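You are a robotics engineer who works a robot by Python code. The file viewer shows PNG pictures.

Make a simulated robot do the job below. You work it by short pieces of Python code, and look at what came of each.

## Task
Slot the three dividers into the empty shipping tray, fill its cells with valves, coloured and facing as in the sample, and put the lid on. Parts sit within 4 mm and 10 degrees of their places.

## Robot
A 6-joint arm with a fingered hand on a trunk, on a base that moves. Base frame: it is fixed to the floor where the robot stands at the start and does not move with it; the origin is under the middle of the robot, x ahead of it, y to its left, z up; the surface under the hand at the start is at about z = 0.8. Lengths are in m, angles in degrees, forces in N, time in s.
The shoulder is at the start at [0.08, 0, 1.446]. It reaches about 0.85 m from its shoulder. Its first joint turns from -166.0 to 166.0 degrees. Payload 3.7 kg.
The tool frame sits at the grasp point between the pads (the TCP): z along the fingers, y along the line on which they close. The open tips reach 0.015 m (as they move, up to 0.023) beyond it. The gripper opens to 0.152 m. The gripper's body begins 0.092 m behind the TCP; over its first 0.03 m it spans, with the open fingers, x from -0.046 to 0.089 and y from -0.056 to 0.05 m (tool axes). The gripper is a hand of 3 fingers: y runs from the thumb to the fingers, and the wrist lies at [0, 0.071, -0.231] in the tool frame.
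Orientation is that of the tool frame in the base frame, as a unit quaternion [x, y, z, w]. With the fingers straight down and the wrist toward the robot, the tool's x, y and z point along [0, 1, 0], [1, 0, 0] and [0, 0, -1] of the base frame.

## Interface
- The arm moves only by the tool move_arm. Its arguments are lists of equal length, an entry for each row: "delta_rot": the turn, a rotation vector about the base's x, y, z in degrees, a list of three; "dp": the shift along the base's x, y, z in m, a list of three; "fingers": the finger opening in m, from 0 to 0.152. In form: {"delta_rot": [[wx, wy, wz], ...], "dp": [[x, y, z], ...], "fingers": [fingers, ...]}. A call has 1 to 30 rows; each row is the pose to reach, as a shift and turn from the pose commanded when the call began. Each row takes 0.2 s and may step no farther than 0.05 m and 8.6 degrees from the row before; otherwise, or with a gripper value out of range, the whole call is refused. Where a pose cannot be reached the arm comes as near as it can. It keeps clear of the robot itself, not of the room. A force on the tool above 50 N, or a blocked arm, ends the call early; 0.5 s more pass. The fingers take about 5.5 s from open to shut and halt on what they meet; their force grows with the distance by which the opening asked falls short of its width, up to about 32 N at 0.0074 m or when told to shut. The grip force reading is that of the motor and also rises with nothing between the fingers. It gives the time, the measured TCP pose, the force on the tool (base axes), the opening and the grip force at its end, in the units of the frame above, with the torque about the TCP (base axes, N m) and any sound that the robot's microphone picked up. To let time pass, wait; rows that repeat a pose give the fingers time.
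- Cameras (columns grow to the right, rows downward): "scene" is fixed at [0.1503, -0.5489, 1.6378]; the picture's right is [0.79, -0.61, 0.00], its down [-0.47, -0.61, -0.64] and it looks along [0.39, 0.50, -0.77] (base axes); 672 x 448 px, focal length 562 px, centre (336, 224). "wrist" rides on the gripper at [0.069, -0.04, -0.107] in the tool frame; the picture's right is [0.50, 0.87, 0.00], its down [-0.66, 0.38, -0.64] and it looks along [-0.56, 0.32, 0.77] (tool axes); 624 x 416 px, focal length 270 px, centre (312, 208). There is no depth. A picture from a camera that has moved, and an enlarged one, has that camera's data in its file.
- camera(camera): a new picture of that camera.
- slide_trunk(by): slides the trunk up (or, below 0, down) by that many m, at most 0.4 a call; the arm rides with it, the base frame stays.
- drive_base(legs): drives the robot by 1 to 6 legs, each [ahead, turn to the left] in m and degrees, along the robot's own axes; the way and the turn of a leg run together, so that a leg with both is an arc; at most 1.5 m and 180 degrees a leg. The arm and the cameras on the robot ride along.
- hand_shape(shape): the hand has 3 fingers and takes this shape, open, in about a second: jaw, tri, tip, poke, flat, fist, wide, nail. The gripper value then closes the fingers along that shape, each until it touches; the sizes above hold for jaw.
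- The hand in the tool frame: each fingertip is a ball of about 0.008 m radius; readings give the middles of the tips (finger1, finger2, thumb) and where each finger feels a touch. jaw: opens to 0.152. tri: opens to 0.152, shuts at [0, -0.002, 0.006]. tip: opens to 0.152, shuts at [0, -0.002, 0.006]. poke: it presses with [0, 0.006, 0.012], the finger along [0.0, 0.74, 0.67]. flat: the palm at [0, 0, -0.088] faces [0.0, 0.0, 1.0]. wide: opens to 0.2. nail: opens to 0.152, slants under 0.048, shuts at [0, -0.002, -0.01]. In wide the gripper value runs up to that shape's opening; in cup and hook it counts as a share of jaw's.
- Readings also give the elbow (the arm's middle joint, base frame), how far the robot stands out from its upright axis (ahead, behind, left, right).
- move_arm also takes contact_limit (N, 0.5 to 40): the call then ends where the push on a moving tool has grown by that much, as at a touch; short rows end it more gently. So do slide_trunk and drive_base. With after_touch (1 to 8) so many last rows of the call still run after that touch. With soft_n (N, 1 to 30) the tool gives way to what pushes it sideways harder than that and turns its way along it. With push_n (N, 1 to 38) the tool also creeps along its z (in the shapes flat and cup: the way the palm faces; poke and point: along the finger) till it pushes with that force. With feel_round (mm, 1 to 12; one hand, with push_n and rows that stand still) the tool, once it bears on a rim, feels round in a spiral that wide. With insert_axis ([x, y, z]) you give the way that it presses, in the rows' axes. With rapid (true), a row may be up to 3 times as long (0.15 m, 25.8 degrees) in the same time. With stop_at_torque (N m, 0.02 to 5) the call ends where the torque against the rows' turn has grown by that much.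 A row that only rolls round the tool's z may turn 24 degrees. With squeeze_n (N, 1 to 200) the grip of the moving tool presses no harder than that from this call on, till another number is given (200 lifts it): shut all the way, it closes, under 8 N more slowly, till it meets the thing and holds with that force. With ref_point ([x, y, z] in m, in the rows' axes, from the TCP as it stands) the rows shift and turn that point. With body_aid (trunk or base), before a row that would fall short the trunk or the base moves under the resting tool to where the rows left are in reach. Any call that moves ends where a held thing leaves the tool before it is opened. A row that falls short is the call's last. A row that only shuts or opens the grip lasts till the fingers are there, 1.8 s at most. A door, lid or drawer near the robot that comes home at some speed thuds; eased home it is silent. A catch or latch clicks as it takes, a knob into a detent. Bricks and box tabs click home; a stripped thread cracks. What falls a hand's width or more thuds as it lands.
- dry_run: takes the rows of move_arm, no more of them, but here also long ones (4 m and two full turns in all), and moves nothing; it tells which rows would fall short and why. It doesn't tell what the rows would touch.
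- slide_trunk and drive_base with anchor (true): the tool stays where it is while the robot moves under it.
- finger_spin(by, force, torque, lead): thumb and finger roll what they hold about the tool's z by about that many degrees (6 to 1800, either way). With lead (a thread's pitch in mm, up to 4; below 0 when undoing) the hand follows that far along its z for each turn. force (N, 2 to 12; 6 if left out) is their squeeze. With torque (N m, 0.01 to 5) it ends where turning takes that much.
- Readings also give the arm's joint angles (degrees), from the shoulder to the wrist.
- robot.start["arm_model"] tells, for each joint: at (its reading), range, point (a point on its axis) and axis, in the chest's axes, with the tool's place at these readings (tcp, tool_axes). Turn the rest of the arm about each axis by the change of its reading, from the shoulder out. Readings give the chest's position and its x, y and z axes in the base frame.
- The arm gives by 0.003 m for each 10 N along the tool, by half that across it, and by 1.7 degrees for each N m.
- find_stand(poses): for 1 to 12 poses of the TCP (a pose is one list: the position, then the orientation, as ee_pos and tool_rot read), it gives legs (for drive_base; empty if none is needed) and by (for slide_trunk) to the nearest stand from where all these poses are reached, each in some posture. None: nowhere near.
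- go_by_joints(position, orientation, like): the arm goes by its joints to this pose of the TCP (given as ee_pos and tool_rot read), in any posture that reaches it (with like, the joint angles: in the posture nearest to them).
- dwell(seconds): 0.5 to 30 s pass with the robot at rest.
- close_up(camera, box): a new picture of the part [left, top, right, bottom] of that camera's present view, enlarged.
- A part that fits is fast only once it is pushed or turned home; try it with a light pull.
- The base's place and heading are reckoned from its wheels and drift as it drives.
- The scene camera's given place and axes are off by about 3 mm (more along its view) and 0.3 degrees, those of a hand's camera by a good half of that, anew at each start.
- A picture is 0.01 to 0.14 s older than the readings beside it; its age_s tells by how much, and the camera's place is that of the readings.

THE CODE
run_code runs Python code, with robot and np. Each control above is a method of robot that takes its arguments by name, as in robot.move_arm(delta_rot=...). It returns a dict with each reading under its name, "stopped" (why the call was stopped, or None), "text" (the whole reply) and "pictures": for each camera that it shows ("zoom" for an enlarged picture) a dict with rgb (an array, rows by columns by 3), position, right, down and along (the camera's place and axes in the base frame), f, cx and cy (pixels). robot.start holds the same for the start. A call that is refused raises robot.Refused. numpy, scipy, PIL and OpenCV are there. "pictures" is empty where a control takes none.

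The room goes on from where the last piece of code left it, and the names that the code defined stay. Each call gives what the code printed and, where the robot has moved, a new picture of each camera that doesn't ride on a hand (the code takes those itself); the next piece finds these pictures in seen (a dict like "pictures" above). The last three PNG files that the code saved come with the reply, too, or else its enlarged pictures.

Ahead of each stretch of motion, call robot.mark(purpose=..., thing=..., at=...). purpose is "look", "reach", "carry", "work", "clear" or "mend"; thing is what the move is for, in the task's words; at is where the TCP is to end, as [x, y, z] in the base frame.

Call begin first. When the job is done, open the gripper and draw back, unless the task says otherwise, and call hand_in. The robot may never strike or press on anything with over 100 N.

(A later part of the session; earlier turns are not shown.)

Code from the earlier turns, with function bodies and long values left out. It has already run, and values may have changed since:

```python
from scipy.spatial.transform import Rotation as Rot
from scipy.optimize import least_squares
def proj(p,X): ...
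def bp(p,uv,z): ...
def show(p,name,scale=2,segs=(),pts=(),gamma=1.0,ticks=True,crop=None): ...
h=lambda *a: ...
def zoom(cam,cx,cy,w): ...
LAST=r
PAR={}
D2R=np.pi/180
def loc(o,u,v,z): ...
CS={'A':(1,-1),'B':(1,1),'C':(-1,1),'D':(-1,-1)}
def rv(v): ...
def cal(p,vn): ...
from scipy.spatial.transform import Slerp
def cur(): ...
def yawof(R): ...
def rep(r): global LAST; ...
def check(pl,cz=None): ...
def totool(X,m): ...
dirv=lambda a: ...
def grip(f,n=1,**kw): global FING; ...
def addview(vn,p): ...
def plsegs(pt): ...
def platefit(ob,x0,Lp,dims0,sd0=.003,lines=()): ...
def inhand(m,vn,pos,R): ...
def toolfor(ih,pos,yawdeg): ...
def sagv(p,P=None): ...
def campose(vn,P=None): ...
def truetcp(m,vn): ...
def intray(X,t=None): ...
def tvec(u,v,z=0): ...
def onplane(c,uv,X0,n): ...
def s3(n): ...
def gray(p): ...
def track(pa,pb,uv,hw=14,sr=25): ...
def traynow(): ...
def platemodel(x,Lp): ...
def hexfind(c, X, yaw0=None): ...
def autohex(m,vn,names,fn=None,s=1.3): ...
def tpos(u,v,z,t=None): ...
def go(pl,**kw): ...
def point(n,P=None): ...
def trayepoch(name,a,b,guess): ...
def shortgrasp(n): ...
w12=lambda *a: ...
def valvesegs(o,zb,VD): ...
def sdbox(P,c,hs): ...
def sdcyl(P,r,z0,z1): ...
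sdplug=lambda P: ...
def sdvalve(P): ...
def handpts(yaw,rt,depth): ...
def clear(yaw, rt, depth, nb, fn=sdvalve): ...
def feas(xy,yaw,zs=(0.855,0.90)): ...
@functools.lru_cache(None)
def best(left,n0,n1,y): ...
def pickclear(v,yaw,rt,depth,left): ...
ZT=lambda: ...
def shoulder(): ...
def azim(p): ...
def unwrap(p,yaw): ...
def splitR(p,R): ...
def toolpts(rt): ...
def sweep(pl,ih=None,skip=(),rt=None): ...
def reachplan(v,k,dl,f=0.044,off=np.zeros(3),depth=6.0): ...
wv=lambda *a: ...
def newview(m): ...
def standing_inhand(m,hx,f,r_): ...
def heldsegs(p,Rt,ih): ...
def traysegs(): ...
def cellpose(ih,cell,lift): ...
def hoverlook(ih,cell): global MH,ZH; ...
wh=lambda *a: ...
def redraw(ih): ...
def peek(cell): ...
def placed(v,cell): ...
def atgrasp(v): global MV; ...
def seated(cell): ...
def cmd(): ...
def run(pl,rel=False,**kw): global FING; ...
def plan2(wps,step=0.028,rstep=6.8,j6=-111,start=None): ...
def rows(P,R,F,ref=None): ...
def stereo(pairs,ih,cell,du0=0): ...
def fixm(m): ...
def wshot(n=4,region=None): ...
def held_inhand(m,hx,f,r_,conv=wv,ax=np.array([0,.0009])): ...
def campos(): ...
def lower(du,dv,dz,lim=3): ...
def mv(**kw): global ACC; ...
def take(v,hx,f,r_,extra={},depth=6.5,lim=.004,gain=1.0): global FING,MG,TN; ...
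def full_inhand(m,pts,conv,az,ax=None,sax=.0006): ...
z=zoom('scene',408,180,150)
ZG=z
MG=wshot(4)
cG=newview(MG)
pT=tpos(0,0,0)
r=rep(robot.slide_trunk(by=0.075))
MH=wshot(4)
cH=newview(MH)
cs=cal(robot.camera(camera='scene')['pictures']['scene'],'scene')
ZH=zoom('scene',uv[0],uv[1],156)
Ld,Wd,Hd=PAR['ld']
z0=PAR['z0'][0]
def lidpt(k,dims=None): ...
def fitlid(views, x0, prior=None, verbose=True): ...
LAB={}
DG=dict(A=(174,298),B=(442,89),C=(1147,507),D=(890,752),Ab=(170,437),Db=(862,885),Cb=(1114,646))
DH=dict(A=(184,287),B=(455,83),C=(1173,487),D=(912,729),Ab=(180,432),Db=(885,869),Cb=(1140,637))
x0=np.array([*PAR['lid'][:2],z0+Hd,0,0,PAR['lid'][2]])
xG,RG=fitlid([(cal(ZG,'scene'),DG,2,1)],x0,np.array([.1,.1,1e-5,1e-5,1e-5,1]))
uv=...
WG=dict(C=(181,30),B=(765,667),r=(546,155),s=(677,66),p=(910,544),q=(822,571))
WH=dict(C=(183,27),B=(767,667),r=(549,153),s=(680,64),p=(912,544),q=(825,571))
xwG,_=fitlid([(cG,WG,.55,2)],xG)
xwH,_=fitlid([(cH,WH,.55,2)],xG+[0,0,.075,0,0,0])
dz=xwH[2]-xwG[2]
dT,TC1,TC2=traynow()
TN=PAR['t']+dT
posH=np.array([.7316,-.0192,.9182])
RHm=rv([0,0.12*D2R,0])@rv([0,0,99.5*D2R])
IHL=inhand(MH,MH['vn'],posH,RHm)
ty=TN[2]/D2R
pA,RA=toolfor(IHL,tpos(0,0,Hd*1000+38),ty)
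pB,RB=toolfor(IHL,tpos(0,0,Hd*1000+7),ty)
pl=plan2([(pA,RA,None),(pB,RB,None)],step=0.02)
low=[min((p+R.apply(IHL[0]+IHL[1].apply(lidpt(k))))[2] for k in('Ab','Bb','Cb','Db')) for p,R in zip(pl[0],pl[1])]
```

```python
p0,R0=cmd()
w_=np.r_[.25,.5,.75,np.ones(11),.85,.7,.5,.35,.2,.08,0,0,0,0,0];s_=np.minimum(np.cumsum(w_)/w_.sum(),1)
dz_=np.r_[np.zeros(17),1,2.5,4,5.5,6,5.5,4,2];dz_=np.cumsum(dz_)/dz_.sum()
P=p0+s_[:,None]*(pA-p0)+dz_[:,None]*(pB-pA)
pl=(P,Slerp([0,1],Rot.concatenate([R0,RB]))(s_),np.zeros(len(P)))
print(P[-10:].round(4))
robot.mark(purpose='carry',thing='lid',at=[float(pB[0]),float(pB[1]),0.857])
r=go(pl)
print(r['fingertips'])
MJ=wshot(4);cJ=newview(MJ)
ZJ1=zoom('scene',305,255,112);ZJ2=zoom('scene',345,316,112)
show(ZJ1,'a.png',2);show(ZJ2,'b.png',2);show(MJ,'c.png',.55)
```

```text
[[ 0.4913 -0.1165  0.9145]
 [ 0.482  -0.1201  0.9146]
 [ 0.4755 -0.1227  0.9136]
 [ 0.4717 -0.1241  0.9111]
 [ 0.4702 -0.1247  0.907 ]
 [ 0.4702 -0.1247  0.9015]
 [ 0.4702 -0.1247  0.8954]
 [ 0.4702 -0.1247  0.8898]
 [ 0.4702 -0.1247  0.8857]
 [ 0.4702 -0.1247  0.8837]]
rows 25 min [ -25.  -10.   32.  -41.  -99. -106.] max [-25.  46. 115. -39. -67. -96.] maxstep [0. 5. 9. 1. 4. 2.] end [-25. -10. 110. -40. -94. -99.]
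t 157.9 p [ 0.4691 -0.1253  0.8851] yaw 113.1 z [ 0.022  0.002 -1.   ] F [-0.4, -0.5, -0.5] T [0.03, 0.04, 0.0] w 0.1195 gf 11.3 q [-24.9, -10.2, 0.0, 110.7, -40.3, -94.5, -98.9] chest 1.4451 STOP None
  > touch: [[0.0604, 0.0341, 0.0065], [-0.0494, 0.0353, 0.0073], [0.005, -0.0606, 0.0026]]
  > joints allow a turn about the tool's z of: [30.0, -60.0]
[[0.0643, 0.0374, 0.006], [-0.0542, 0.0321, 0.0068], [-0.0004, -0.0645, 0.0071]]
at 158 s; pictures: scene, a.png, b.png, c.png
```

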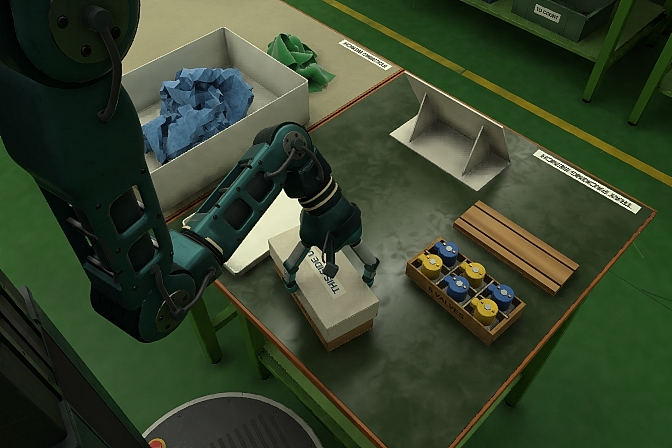

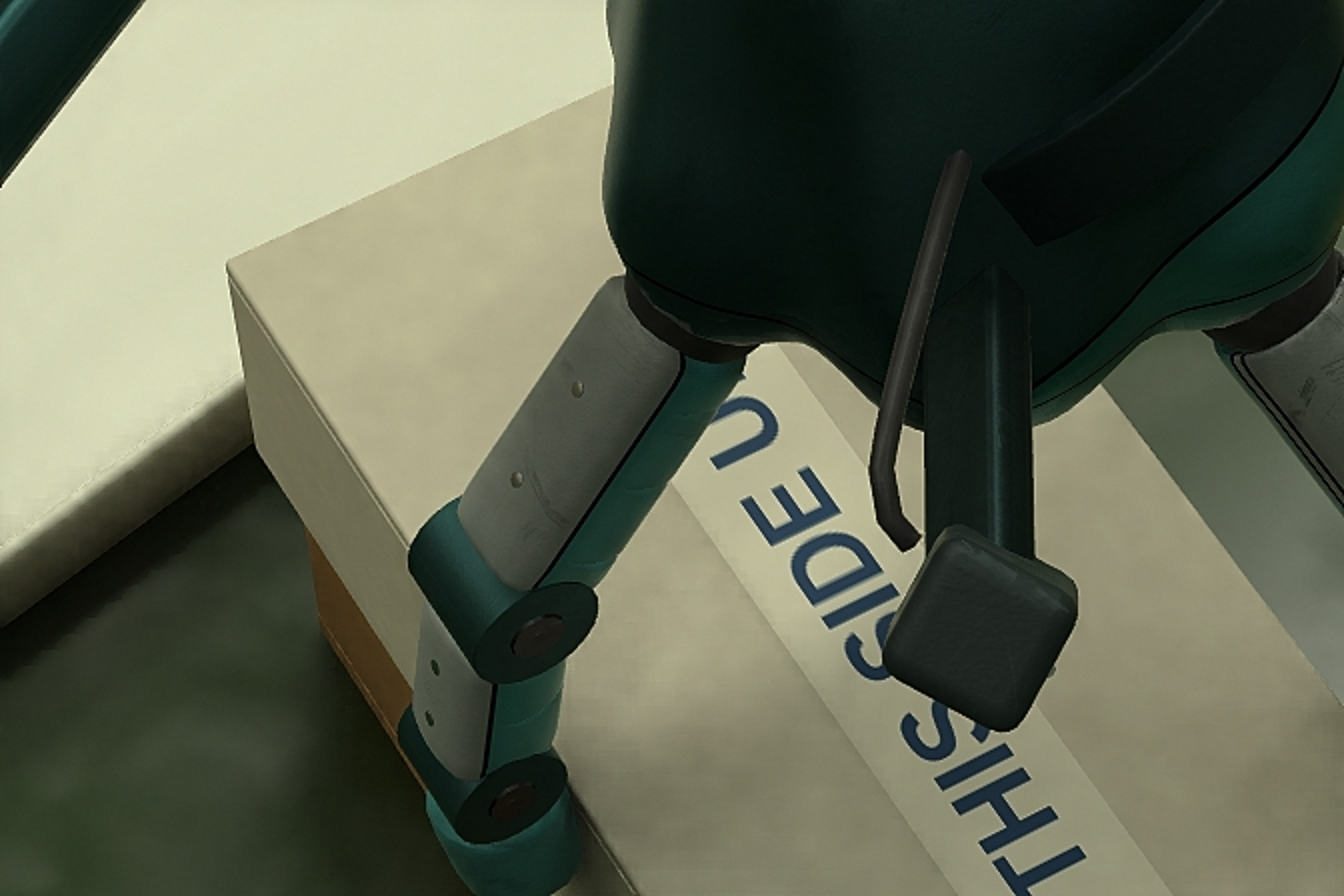

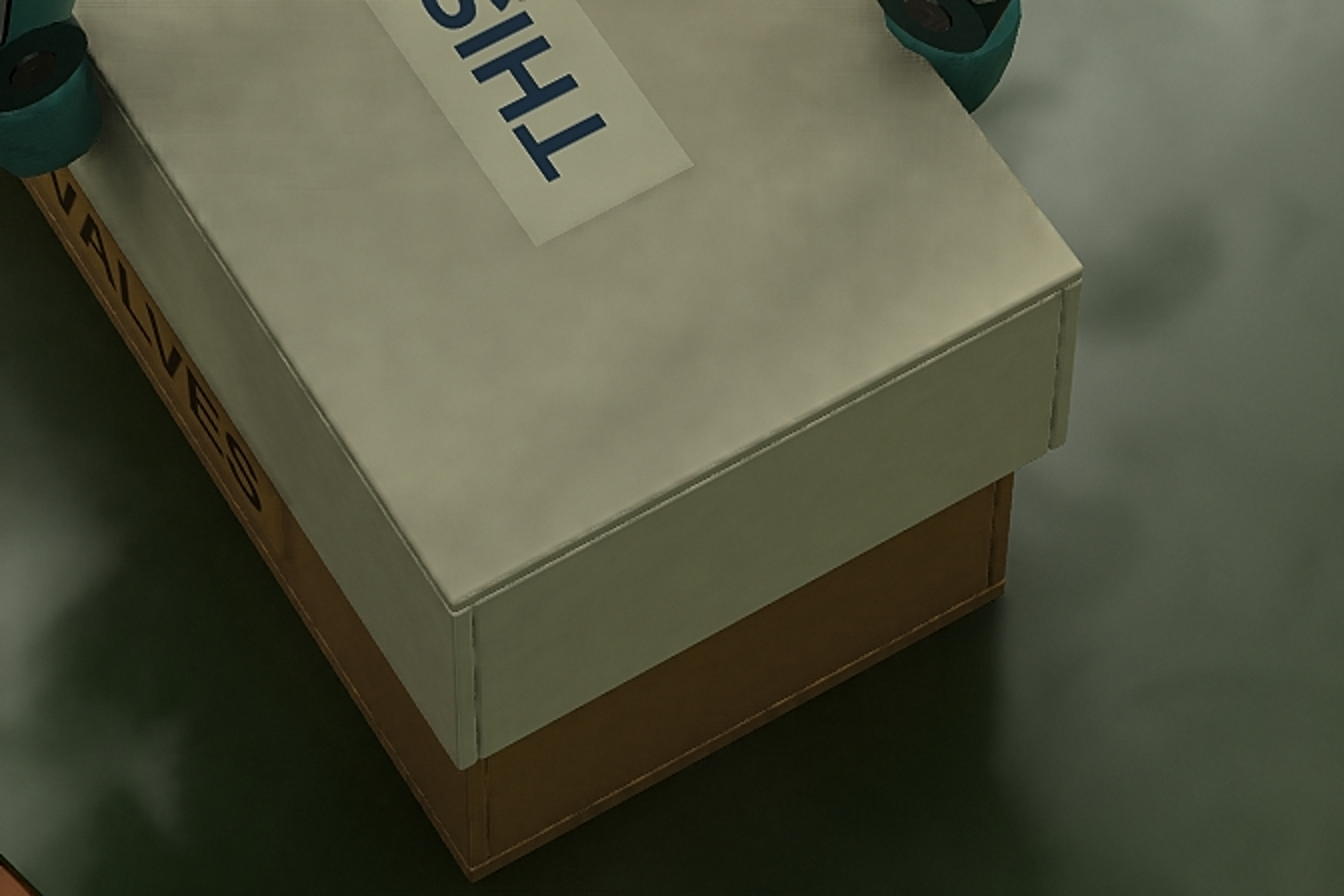

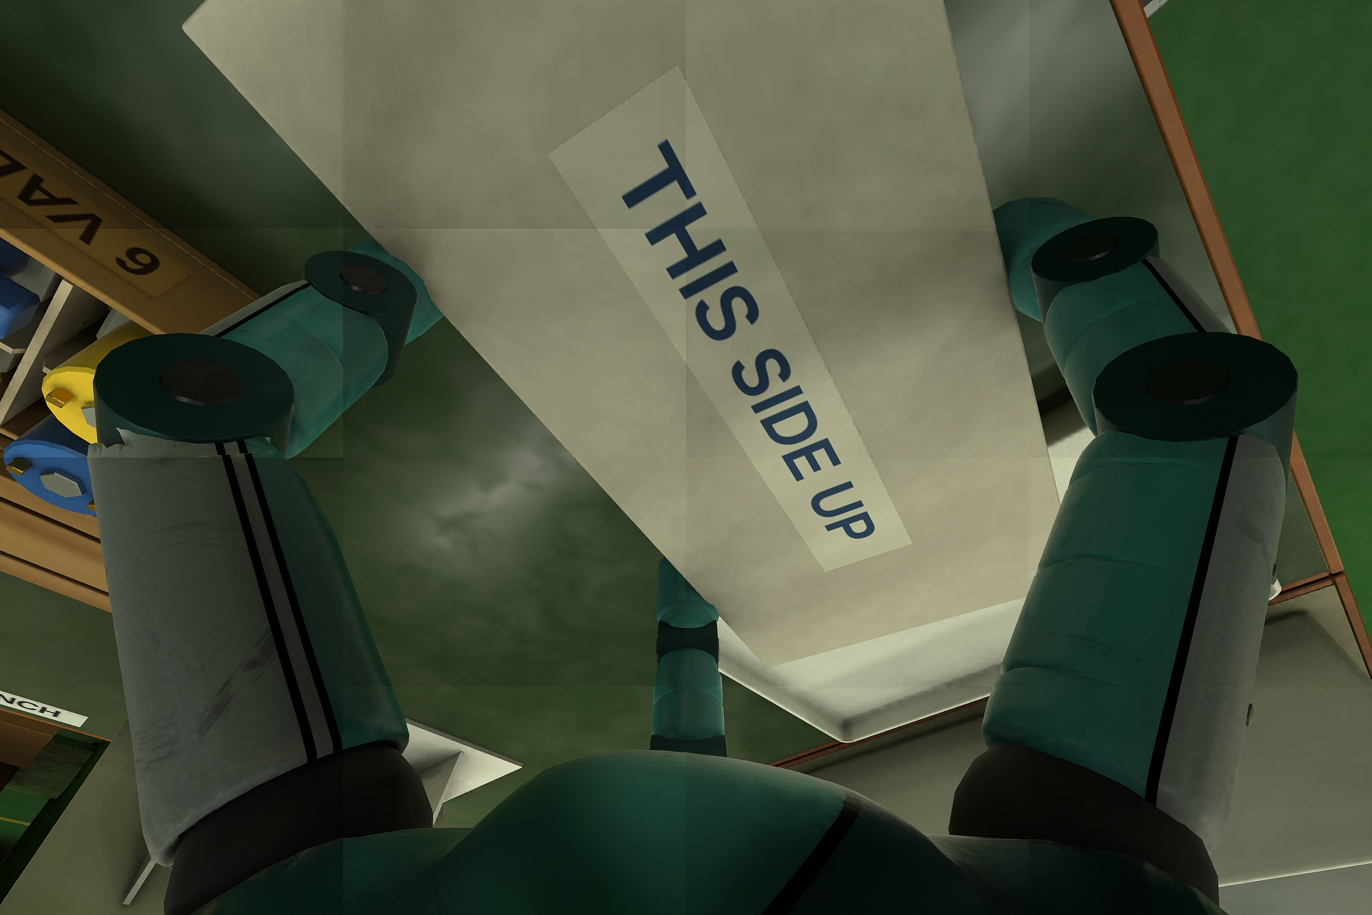

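```python
pt,Rt=truetcp(MJ,MJ['vn']);pk=pt+Rt.apply(IHL[0]);Rk=(Rt*IHL[1])
print('kin',intray(pk,TN),Rk.as_euler('ZYX',degrees=True),TN[2]/D2R, 'reading z',cur()[0],MJ['tcp'])
V=[(cal(ZJ1,'scene'),dict(A=(226,262),Ab=(256,447)),2,1),(cal(ZJ2,'scene'),dict(D=(452,604),C=(1083,266),Db=(460,772),Cb=(1066,444),s=(537,246),r=(695,165)),2,1)]
x0=np.array([*pk,0,0,TN[2]])
for pr in [None,np.array([.1,.1,3e-4,.003,.003,1]),np.array([.1,.1,.1,.003,.003,1])]:
    x,Rm=fitlid(V,x0,pr);print(intray(x[:3],TN),[(k,intray(x[:3]+Rm@lidpt(k),TN)) for k in('Ab','Bb','Cb','Db')])
print(PAR['td'])
for k,c,uv in [('Ab',V[0][0],(321,630)),('Db',V[1][0],(471,883)),('Cb',V[1][0],(1005,593))]:
    print(k,intray(bp(c,h(*uv),z0),TN))
cs=cal(robot.camera(camera='scene')['pictures']['scene'],'scene')
ZK=[zoom('scene',*proj(cs,tpos(-97,-45,5)),70),zoom('scene',*proj(cs,tpos(-97,45,5)),70)]
show(ZK[0],'a.png',2,gamma=.7);show(ZK[1],'b.png',2,gamma=.7)
```

```text
kin [-1.61 -1.   51.71] [82.9099 -0.1102 -0.1607] 82.87427888043982 reading z [ 0.4691 -0.1253  0.8851] [ 0.4691 -0.1261  0.8847]
pos [ 447.2 -122.4  889.4] ang [-0.22 -0.14 82.84] sd [0.45 0.61 1.19] [0.16 0.21 0.09] res [-0.5  0.7 -0.1  0.2 -1.   0.3  0.1  1.5 -1.3 -0.9  0.4 -1.2  1.3 -0.5  1.1 -0.1]
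[-0.82 -0.25 51.19] [('Ab', array([ 98.27, -47.4 ,   6.99])), ('Bb', array([98.21, 47.3 ,  7.27])), ('Cb', array([-100.21,   47.16,    7.96])), ('Db', array([-100.14,  -47.53,    7.68]))]
pos [ 447.1 -122.7  889.8] ang [-0.17 -0.07 82.85] sd [0.15 0.18 0.29] [0.1  0.13 0.07] res [-0.8  0.3 -0.6 -0.1 -0.8  0.4  0.4  1.6 -1.3 -0.7  0.4 -1.   1.4 -0.5  1.2 -0.1  0.   0.  -0.2 -1.  -0.4 -0. ]
[-1.05 -0.36 51.63] [('Ab', array([ 98.05, -47.59,   7.56])), ('Bb', array([98.01, 47.1 ,  7.71])), ('Cb', array([-100.41,   47.01,    8.28])), ('Db', array([-100.37,  -47.68,    8.12]))]
pos [ 447.4 -122.2  888.9] ang [-0.12 -0.06 82.87] sd [0.41 0.55 1.07] [0.12 0.13 0.08] res [-0.5  0.6 -0.4  0.  -0.6  0.3  0.1  1.7 -1.3 -1.   0.  -1.2  1.5 -0.5  1.2 -0.   0.   0.  -0.  -0.7 -0.4 -0. ]
[-0.54 -0.08 50.68] [('Ab', array([ 98.58, -47.36,   6.71])), ('Bb', array([98.58, 47.33,  6.84])), ('Cb', array([-99.83,  47.33,   7.23])), ('Db', array([-99.83, -47.37,   7.1 ]))]
[0.1897 0.0863 0.0376 0.1765 0.0079]
Ab [ 94.13 -43.21 -37.64]
Db [-94.88 -43.25 -37.64]
Cb [-95.04  43.1  -37.64]
at 158 s; pictures: a.png, b.png
```

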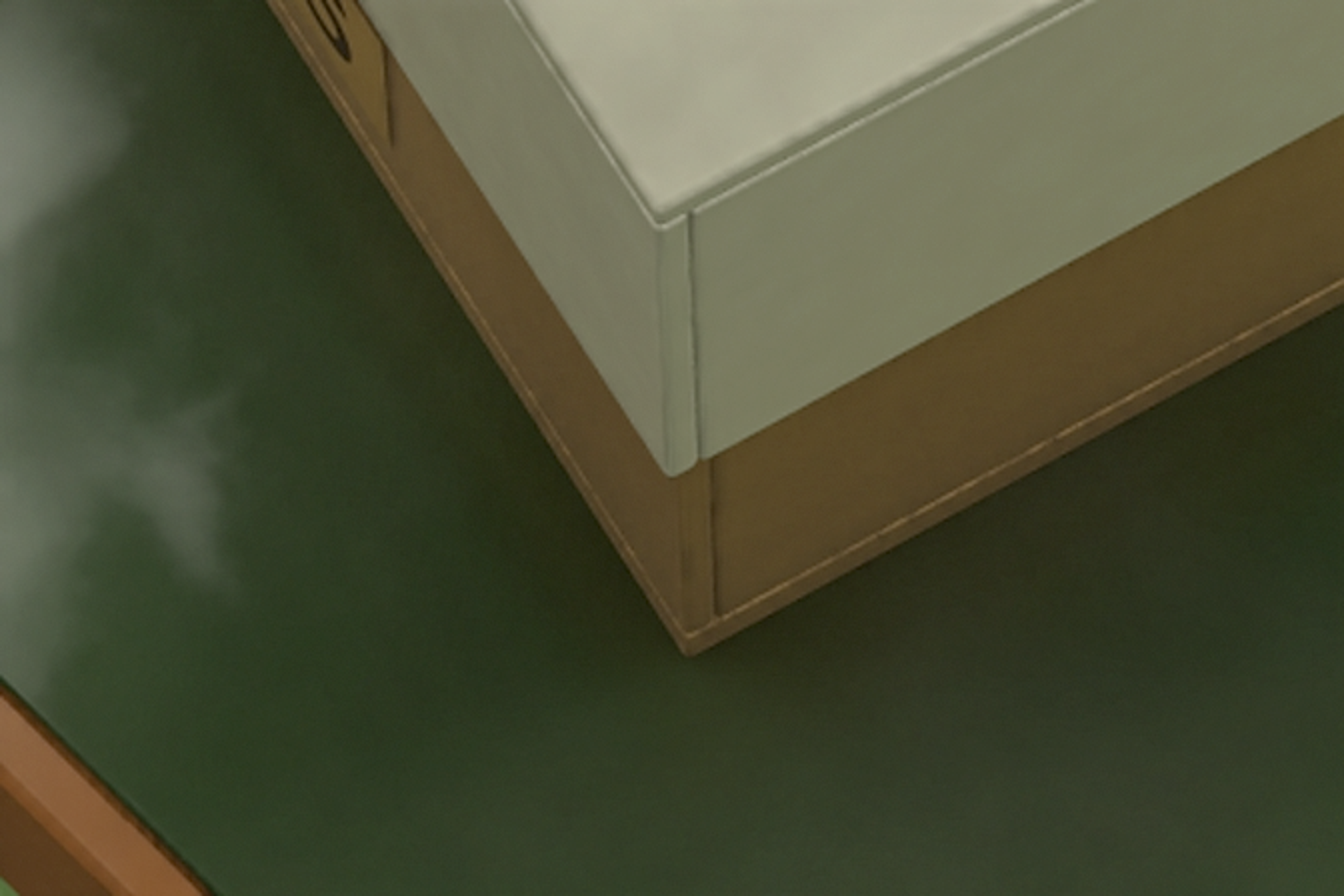

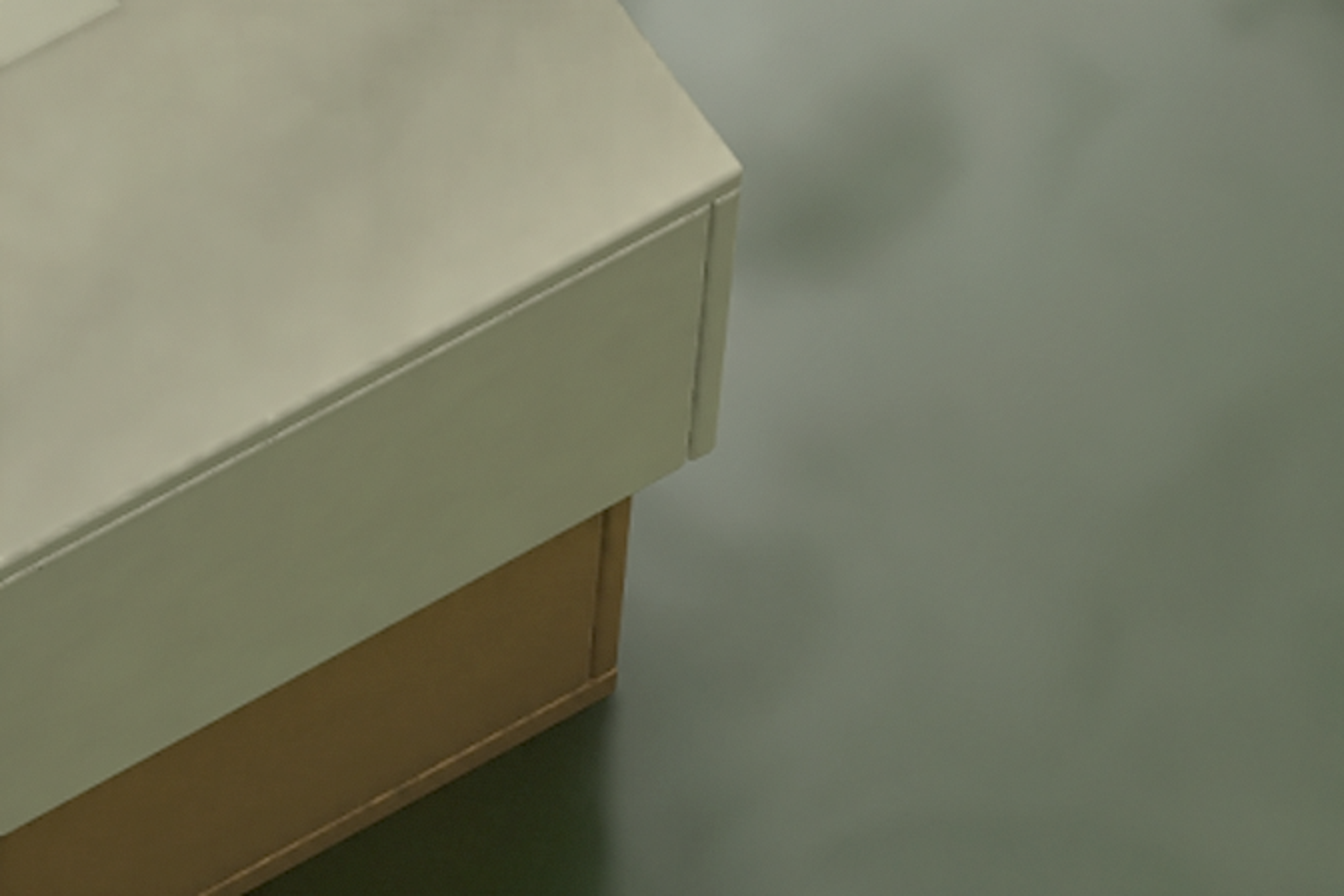

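```python
d=lower(0.7,0.2,31,lim=3)
print(LAST['fingertips'])
MK=wshot(4);cK=newview(MK)
ZK1=zoom('scene',305,258,112);ZK2=zoom('scene',345,318,112)
show(ZK1,'a.png',2);show(ZK2,'b.png',2);show(MK,'c.png',.55)
pt,Rt=truetcp(MK,MK['vn']);pk=pt+Rt.apply(IHL[0]);print('kin',intray(pk,TN))
```

```text
t 160.3 p [ 0.4711 -0.1245  0.8562] yaw 113.0 z [ 0.02   0.002 -1.   ] F [1.3, 0.1, 0.8] T [-0.05, 0.02, -0.03] w 0.1195 gf 12.1 q [-24.9, -9.8, 0.0, 104.2, -40.2, -90.0, -95.0] chest 1.445 STOP stopped in row 9: the force on the tool changed by as much as was asked; the commanded pose now lies on the row's line, as far along as the tool got
  > touch: [[0.0596, 0.0345, 0.0062], [-0.0499, 0.0348, 0.0067], [0.0061, -0.0608, 0.0027]]
  > joints allow a turn about the tool's z of: [40.0, -60.0]
  > stopped in row 9: the force on the tool changed by as much as was asked; the commanded pose now lies on the row's line, as far along as the tool got
moved [  1.35   2.13 -28.31]
[[0.0643, 0.0374, 0.006], [-0.0542, 0.0321, 0.0068], [-0.0008, -0.0632, 0.0073]]
kin [-0.24  1.13 23.36]
at 160 s; pictures: scene, a.png, b.png, c.png
```

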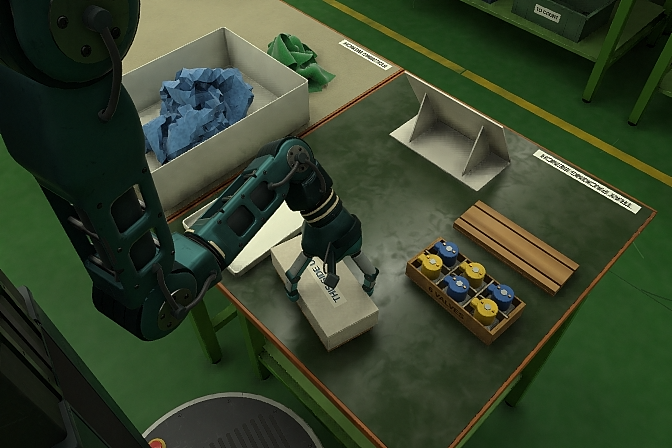

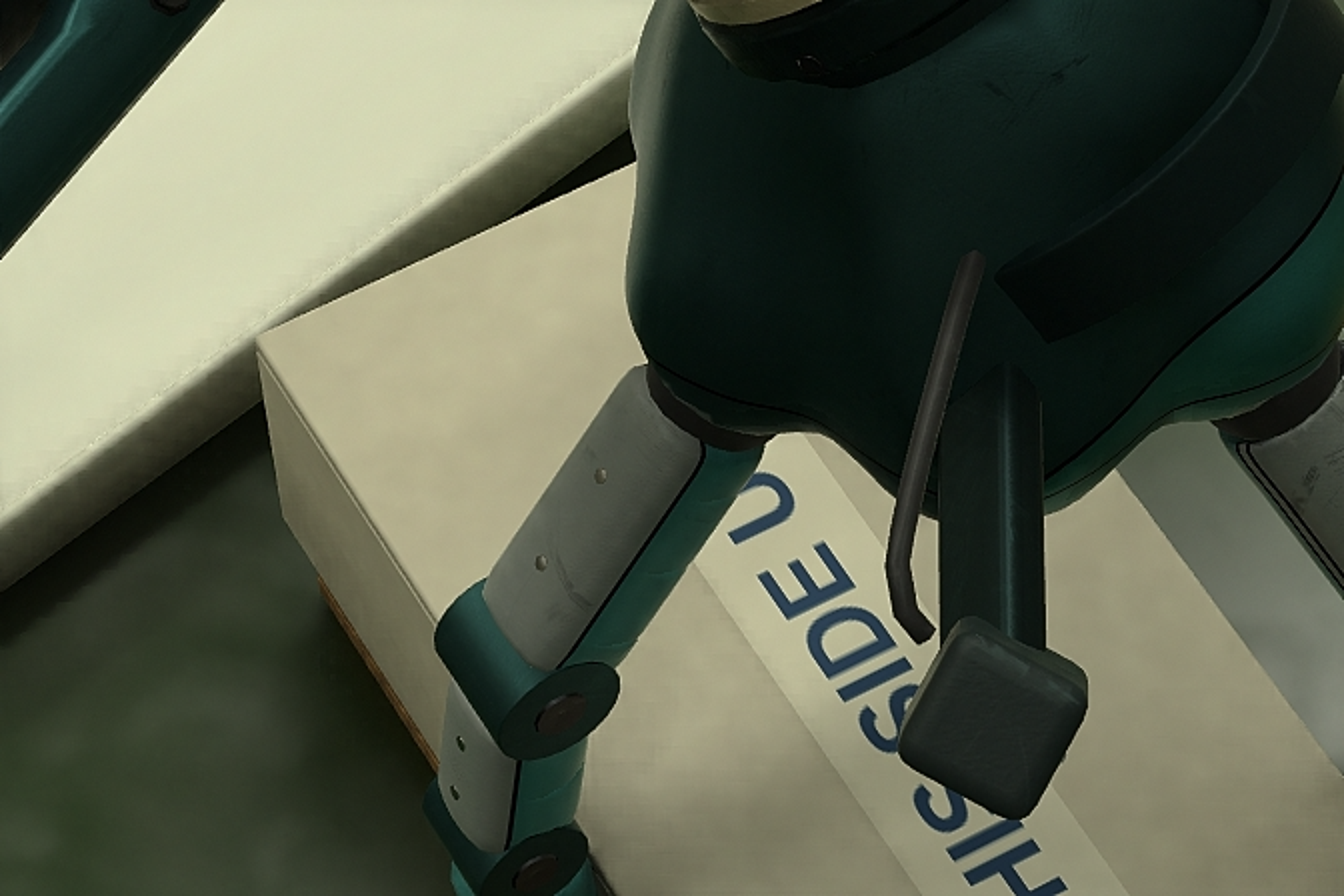

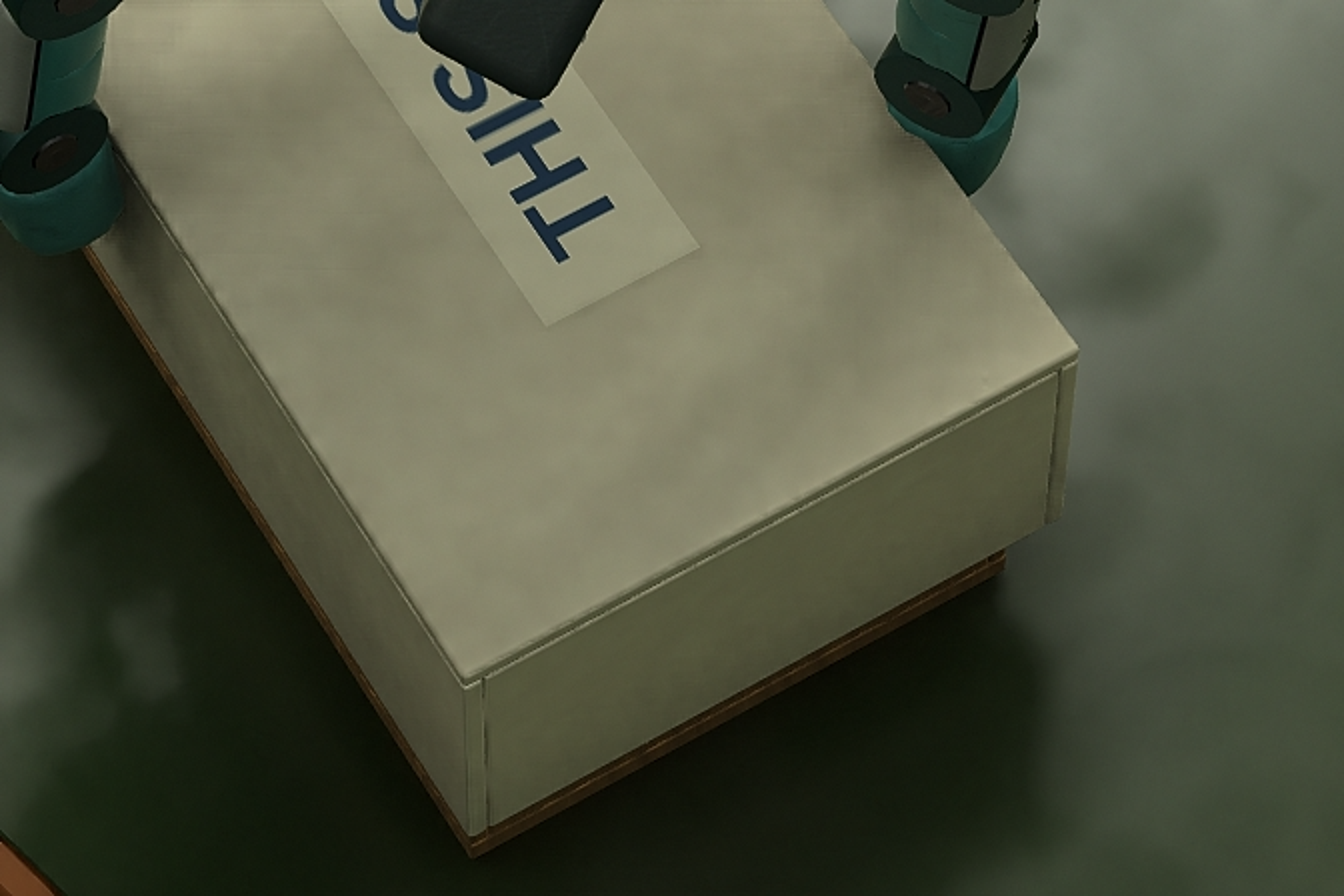

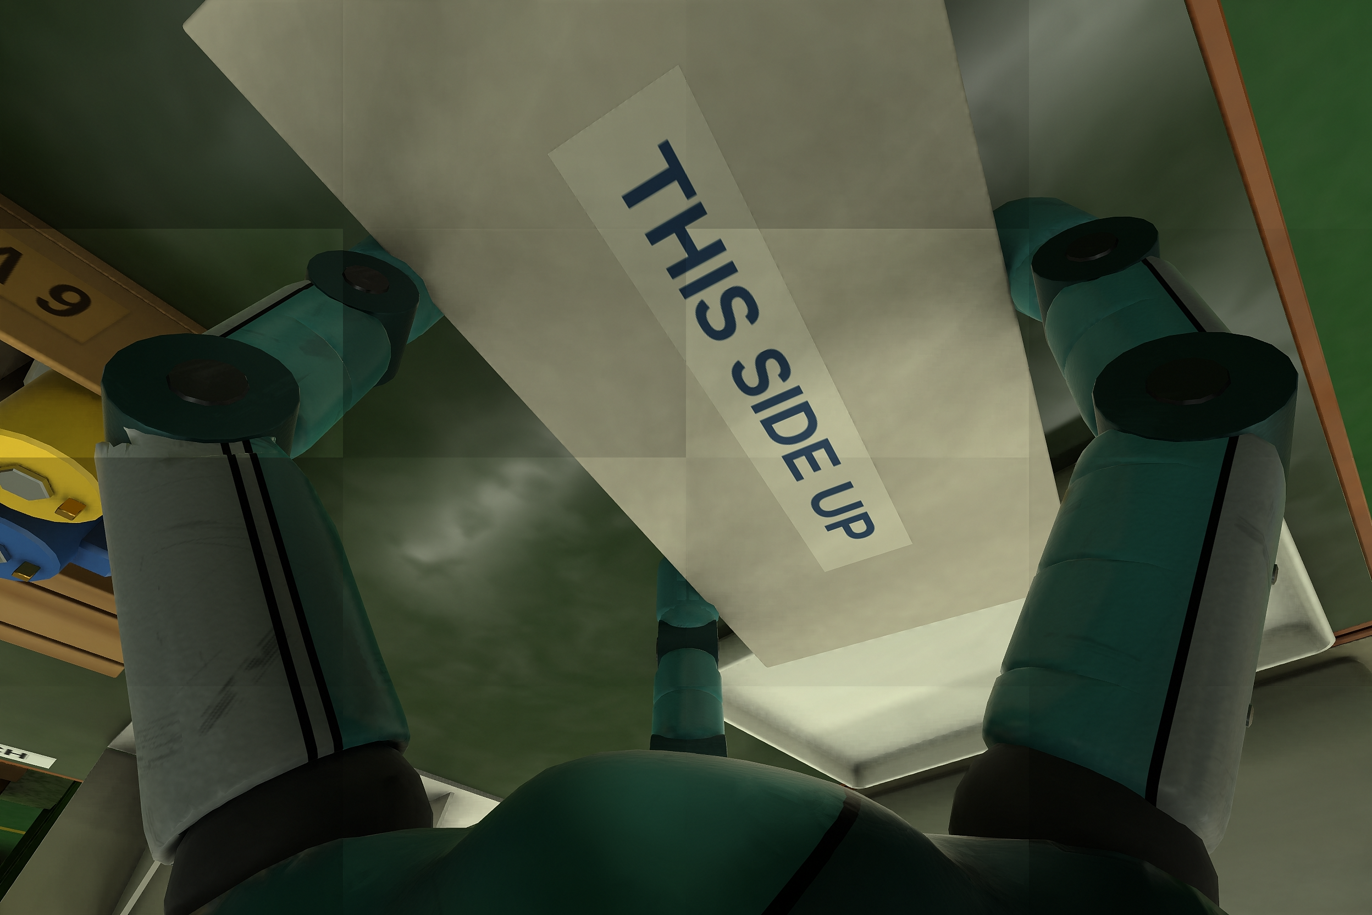

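```python
V=[(cal(ZK1,'scene'),dict(A=(256,337),Ab=(284,516)),2,1),(cal(ZK2,'scene'),dict(D=(465,676),C=(1080,348),Db=(471,838),Cb=(1063,519),s=(547,327),r=(702,247)),2,1)]
x0=np.array([*pk,0,0,TN[2]])
for pr in [None,np.array([.1,.1,3e-4,.003,.003,1])]:
    x,Rm=fitlid(V,x0,pr);print(intray(x[:3],TN),[(k,intray(x[:3]+Rm@lidpt(k),TN)) for k in('Ab','Bb','Cb','Db')])
print(PAR['vd'],PAR['hz'],PAR['td'],z0)
print(LAST['text'])
```

```text
pos [ 449.2 -122.2  861. ] ang [-0.31  0.22 82.7 ] sd [0.46 0.62 1.25] [0.17 0.22 0.09] res [-0.2  1.  -0.3  0.1 -1.2  0.8  0.1  1.3 -1.4 -0.5  0.1 -1.2  1.7 -1.2  1.1 -0.3]
[-0.29  1.65 22.78] [('Ab', array([ 98.8 , -45.53, -21.37])), ('Bb', array([ 98.51,  49.16, -21.66])), ('Cb', array([-99.9 ,  48.56, -20.49])), ('Db', array([-99.61, -46.13, -20.2 ]))]
pos [ 449.  -122.4  861.5] ang [-0.22  0.06 82.71] sd [0.15 0.18 0.29] [0.1  0.13 0.07] res [-0.5  0.6 -0.4 -0.6 -1.2  1.4  0.2  1.3 -1.2 -0.3  0.4 -1.6  1.7 -1.   1.1 -0.2  0.  -0.  -0.3 -1.3  0.4 -0. ]
[-0.52  1.5  23.28] [('Ab', array([ 98.66, -45.59, -20.79])), ('Bb', array([ 98.39,  49.1 , -20.85])), ('Cb', array([-100.03,   48.53,  -20.08])), ('Db', array([-99.76, -46.16, -20.02]))]
[0.011  0.0574 0.0595] [0.0575] [0.1897 0.0863 0.0376 0.1765 0.0079] 0.8005395487261787
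time_s: 160.3
ee_pos: [0.4706, -0.1232, 0.8557]
tool_rot: [-0.199, 0.98, -0.001, 0.01]
wrist_force: [1.3, 0.1, 0.8]
torque: [-0.05, 0.02, -0.03]
grip_width: 0.1195
gripper_force: 12.1
shape: jaw
fingertips: [[0.0643, 0.0374, 0.006], [-0.0542, 0.0321, 0.0068], [-0.0008, -0.0632, 0.0073]]
touch: [[0.0596, 0.0345, 0.0062], [-0.0499, 0.0348, 0.0067], [0.0061, -0.0608, 0.0027]]
joint angles: [-24.9, -9.8, 0.0, 104.2, -40.2, -90.0, -95.0]
elbow: [0.1882, -0.1423, 1.1019]
joints allow a turn about the tool's z of: [40.0, -60.0]
trunk travel left (down, up): [-0.805, 0.035]
robot x, y, heading: [0.1349, -0.1256, -5.8]
stands out: [0.387, 0.268, 0.304, 0.304]
chest position: [0.1323, -0.129, 1.445]
chest axes: [[0.9949, -0.1012, 0.0001], [0.1012, 0.9949, -0.0001], [-0.0001, 0.0001, 1.0]]
stopped in row 9: the force on the tool changed by as much as was asked; the commanded pose now lies on the row's line, as far along as the tool got
at 160 s; pictures: none, as the robot has not moved
```

```python
robot.mark(purpose='work',thing='lid',at=(cur()[0]-[0,0,.001]).tolist())
a=campos()
r=rep(mv(dp=[[0,0,0]]*5,delta_rot=[[0,0,0]]*5,fingers=[0.0]*5,push_n=7))
print((campos()-a)*1000,r['fingertips'])
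MP=wshot(4);cP=newview(MP)
ZP1=zoom('scene',305,258,112);ZP2=zoom('scene',345,318,112)
show(ZP1,'a.png',2);show(ZP2,'b.png',2);show(MP,'c.png',.55)
for pa,pb,D in((ZK1,ZP1,V[0][1]),(ZK2,ZP2,V[1][1])):
    for k,uv in D.items():
        u2,q=track(pa,pb,h(*uv));print(k,(u2-h(*uv)).round(2),round(q,2))
```

```text
t 161.8 p [ 0.4709 -0.1243  0.8558] yaw 113.1 z [ 0.02   0.002 -1.   ] F [-1.1, -0.1, 6.3] T [0.05, 0.14, -0.01] w 0.1192 gf 12.1 q [-24.9, -9.7, 0.0, 103.9, -40.2, -89.8, -95.0] chest 1.4445 STOP None
  > mean force: [-0.33, 0.11, 5.82]
  > touch: [[0.0605, 0.0349, 0.0059], [-0.0497, 0.0352, 0.0075], [0.0065, -0.0613, 0.0038]]
  > joints allow a turn about the tool's z of: [40.0, -60.0]
[-0.2014  0.0694 -0.4417] [[0.0657, 0.037, 0.0057], [-0.0542, 0.0321, 0.0068], [-0.0008, -0.0632, 0.0073]]
A [-0.15  0.07] 1.0
Ab [-0.11  0.24] 1.0
D [ 0.01 -0.05] 1.0
C [-0.1  -0.23] 1.0
Db [-0.01 -0.08] 1.0
Cb [0.08 0.01] 0.98
s [-0.24 -0.21] 0.98
r [-0.13 -0.3 ] 0.97
at 162 s; pictures: scene, a.png, b.png, c.png
```

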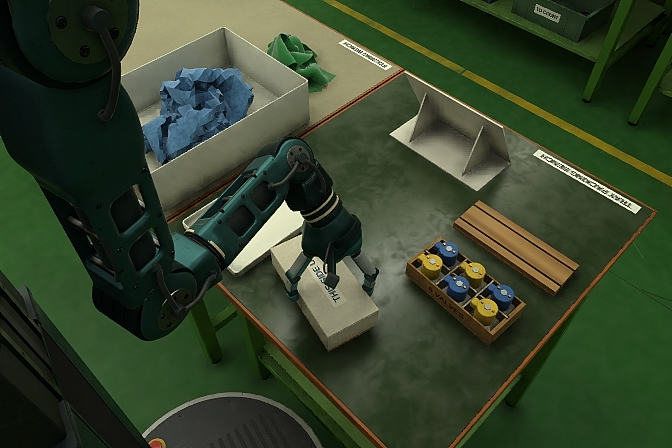

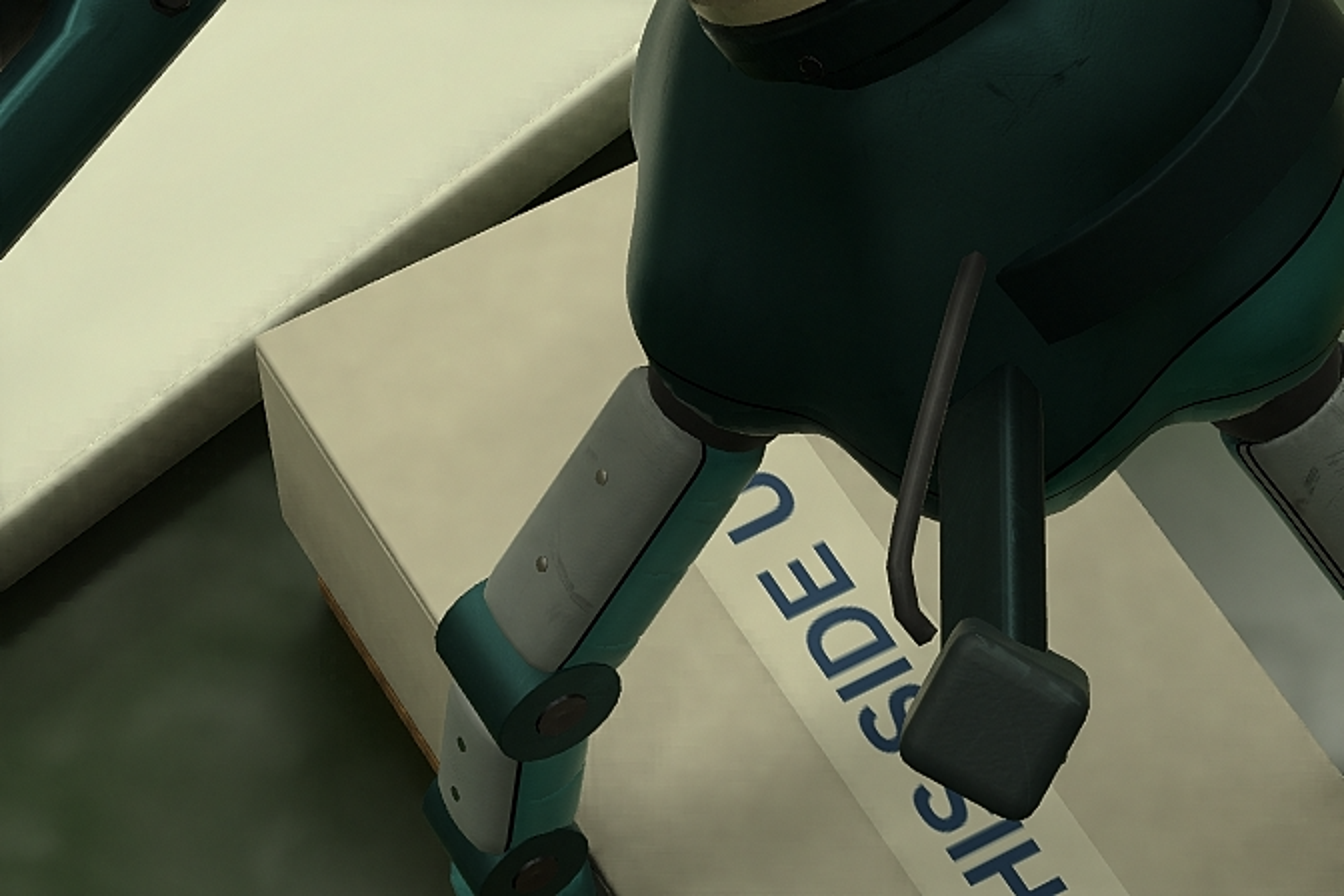

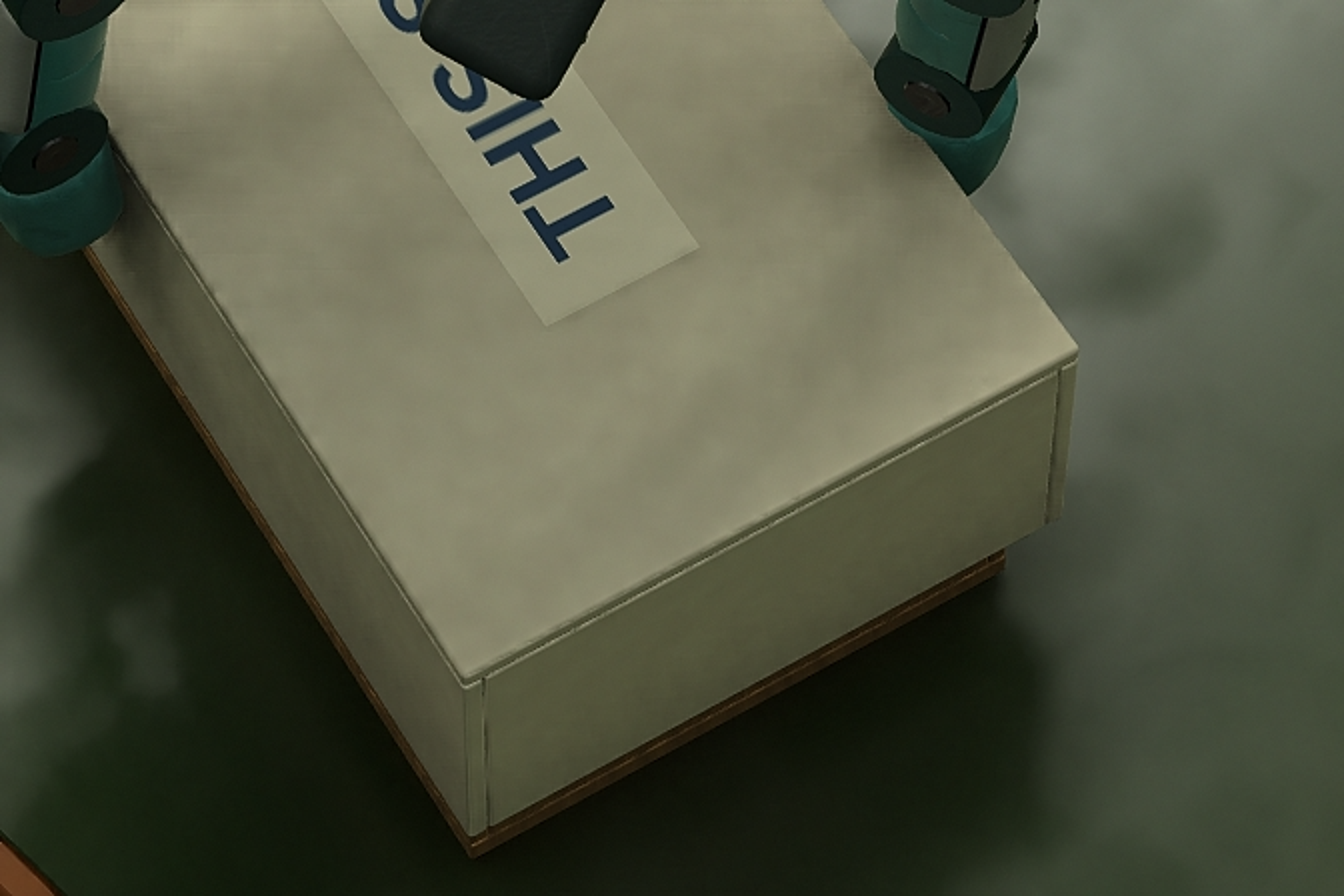

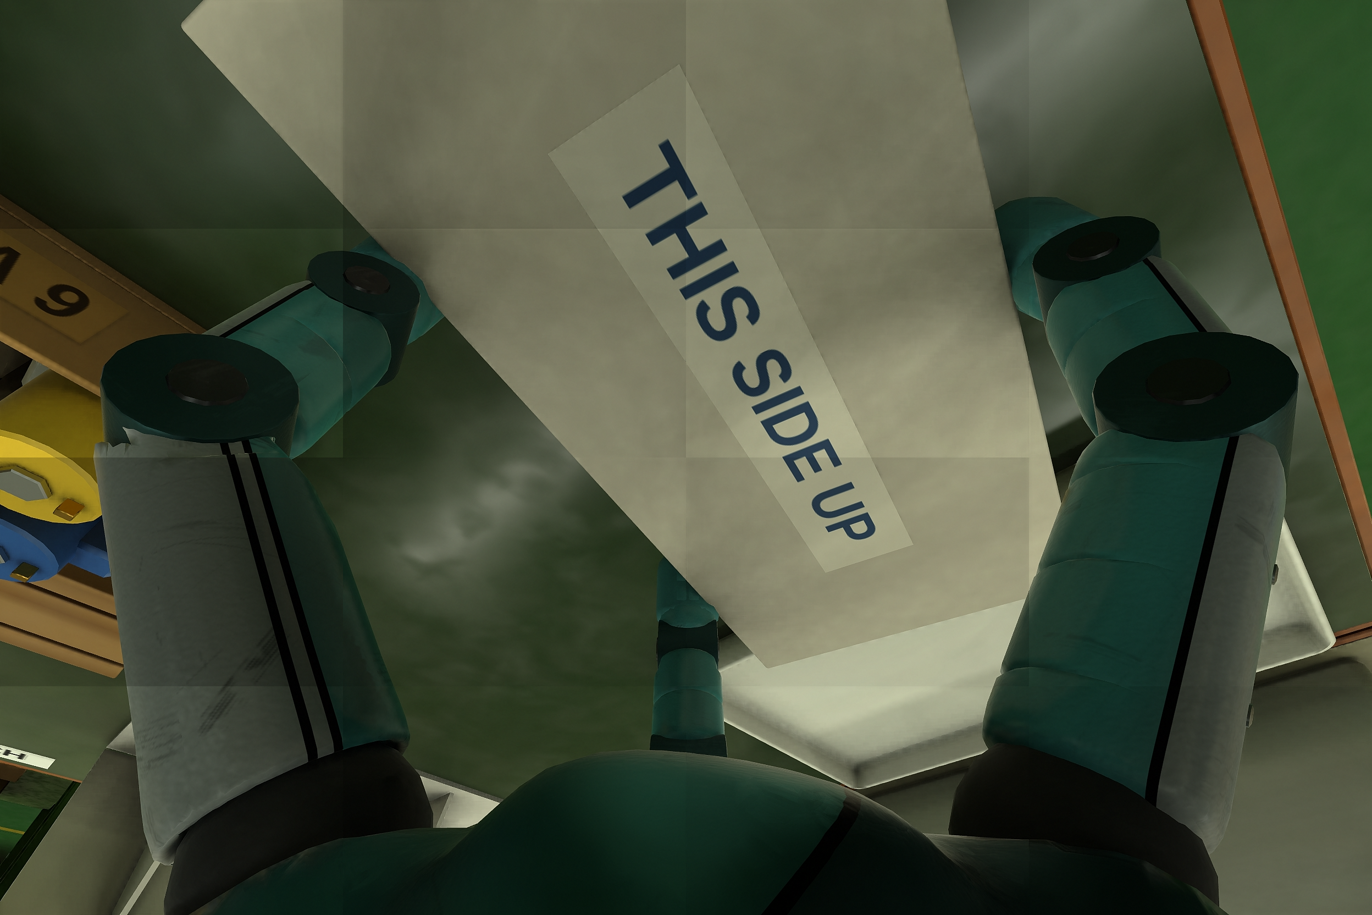

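```python
p0,R0=cur();pE=p0+np.array([0.03,0.0,0.11])
robot.mark(purpose='clear',thing='lid',at=pE.tolist())
r=grip(0.152)
p0,R0=cur()
pl=plan2([(p0+[0,0,.04],None,None),(pE,None,None)],step=0.02,start=cur());check(pl);print(pl[0].round(4))
w=robot.camera(camera='wrist')['pictures']['wrist'];show(w,'a.png',2)
```

```text
t 164.2 p [ 0.4703 -0.1228  0.8559] yaw 113.1 z [ 0.022  0.002 -1.   ] F [-0.7, 0.6, -0.1] T [0.03, 0.01, 0.0] w 0.1507 gf 0.1 q [-24.9, -9.9, 0.0, 104.2, -40.2, -89.8, -95.0] chest 1.4441 STOP None
  > mean force: [0.04, -0.04, 0.13]
  > joints allow a turn about the tool's z of: [40.0, -60.0]
tips [[0.0734, 0.0427, 0.0052], [-0.0727, 0.0426, 0.0063], [0.001, -0.0839, 0.0058]]
lean max 0.0
rows 8 min [ -25.  -10.  105.  -42. -107. -113.] max [-22.  -2. 121. -40. -91. -96.] maxstep [1. 2. 4. 0. 3. 3.] end [ -22.   -2.  121.  -42. -107. -113.]
[[ 0.4703 -0.1228  0.8624]
 [ 0.4703 -0.1228  0.8755]
 [ 0.4703 -0.1228  0.8951]
 [ 0.4728 -0.1229  0.9145]
 [ 0.4798 -0.1233  0.9328]
 [ 0.4895 -0.1237  0.9499]
 [ 0.497  -0.1241  0.9606]
 [ 0.5009 -0.1243  0.9658]]
at 164 s; pictures: scene, a.png
```

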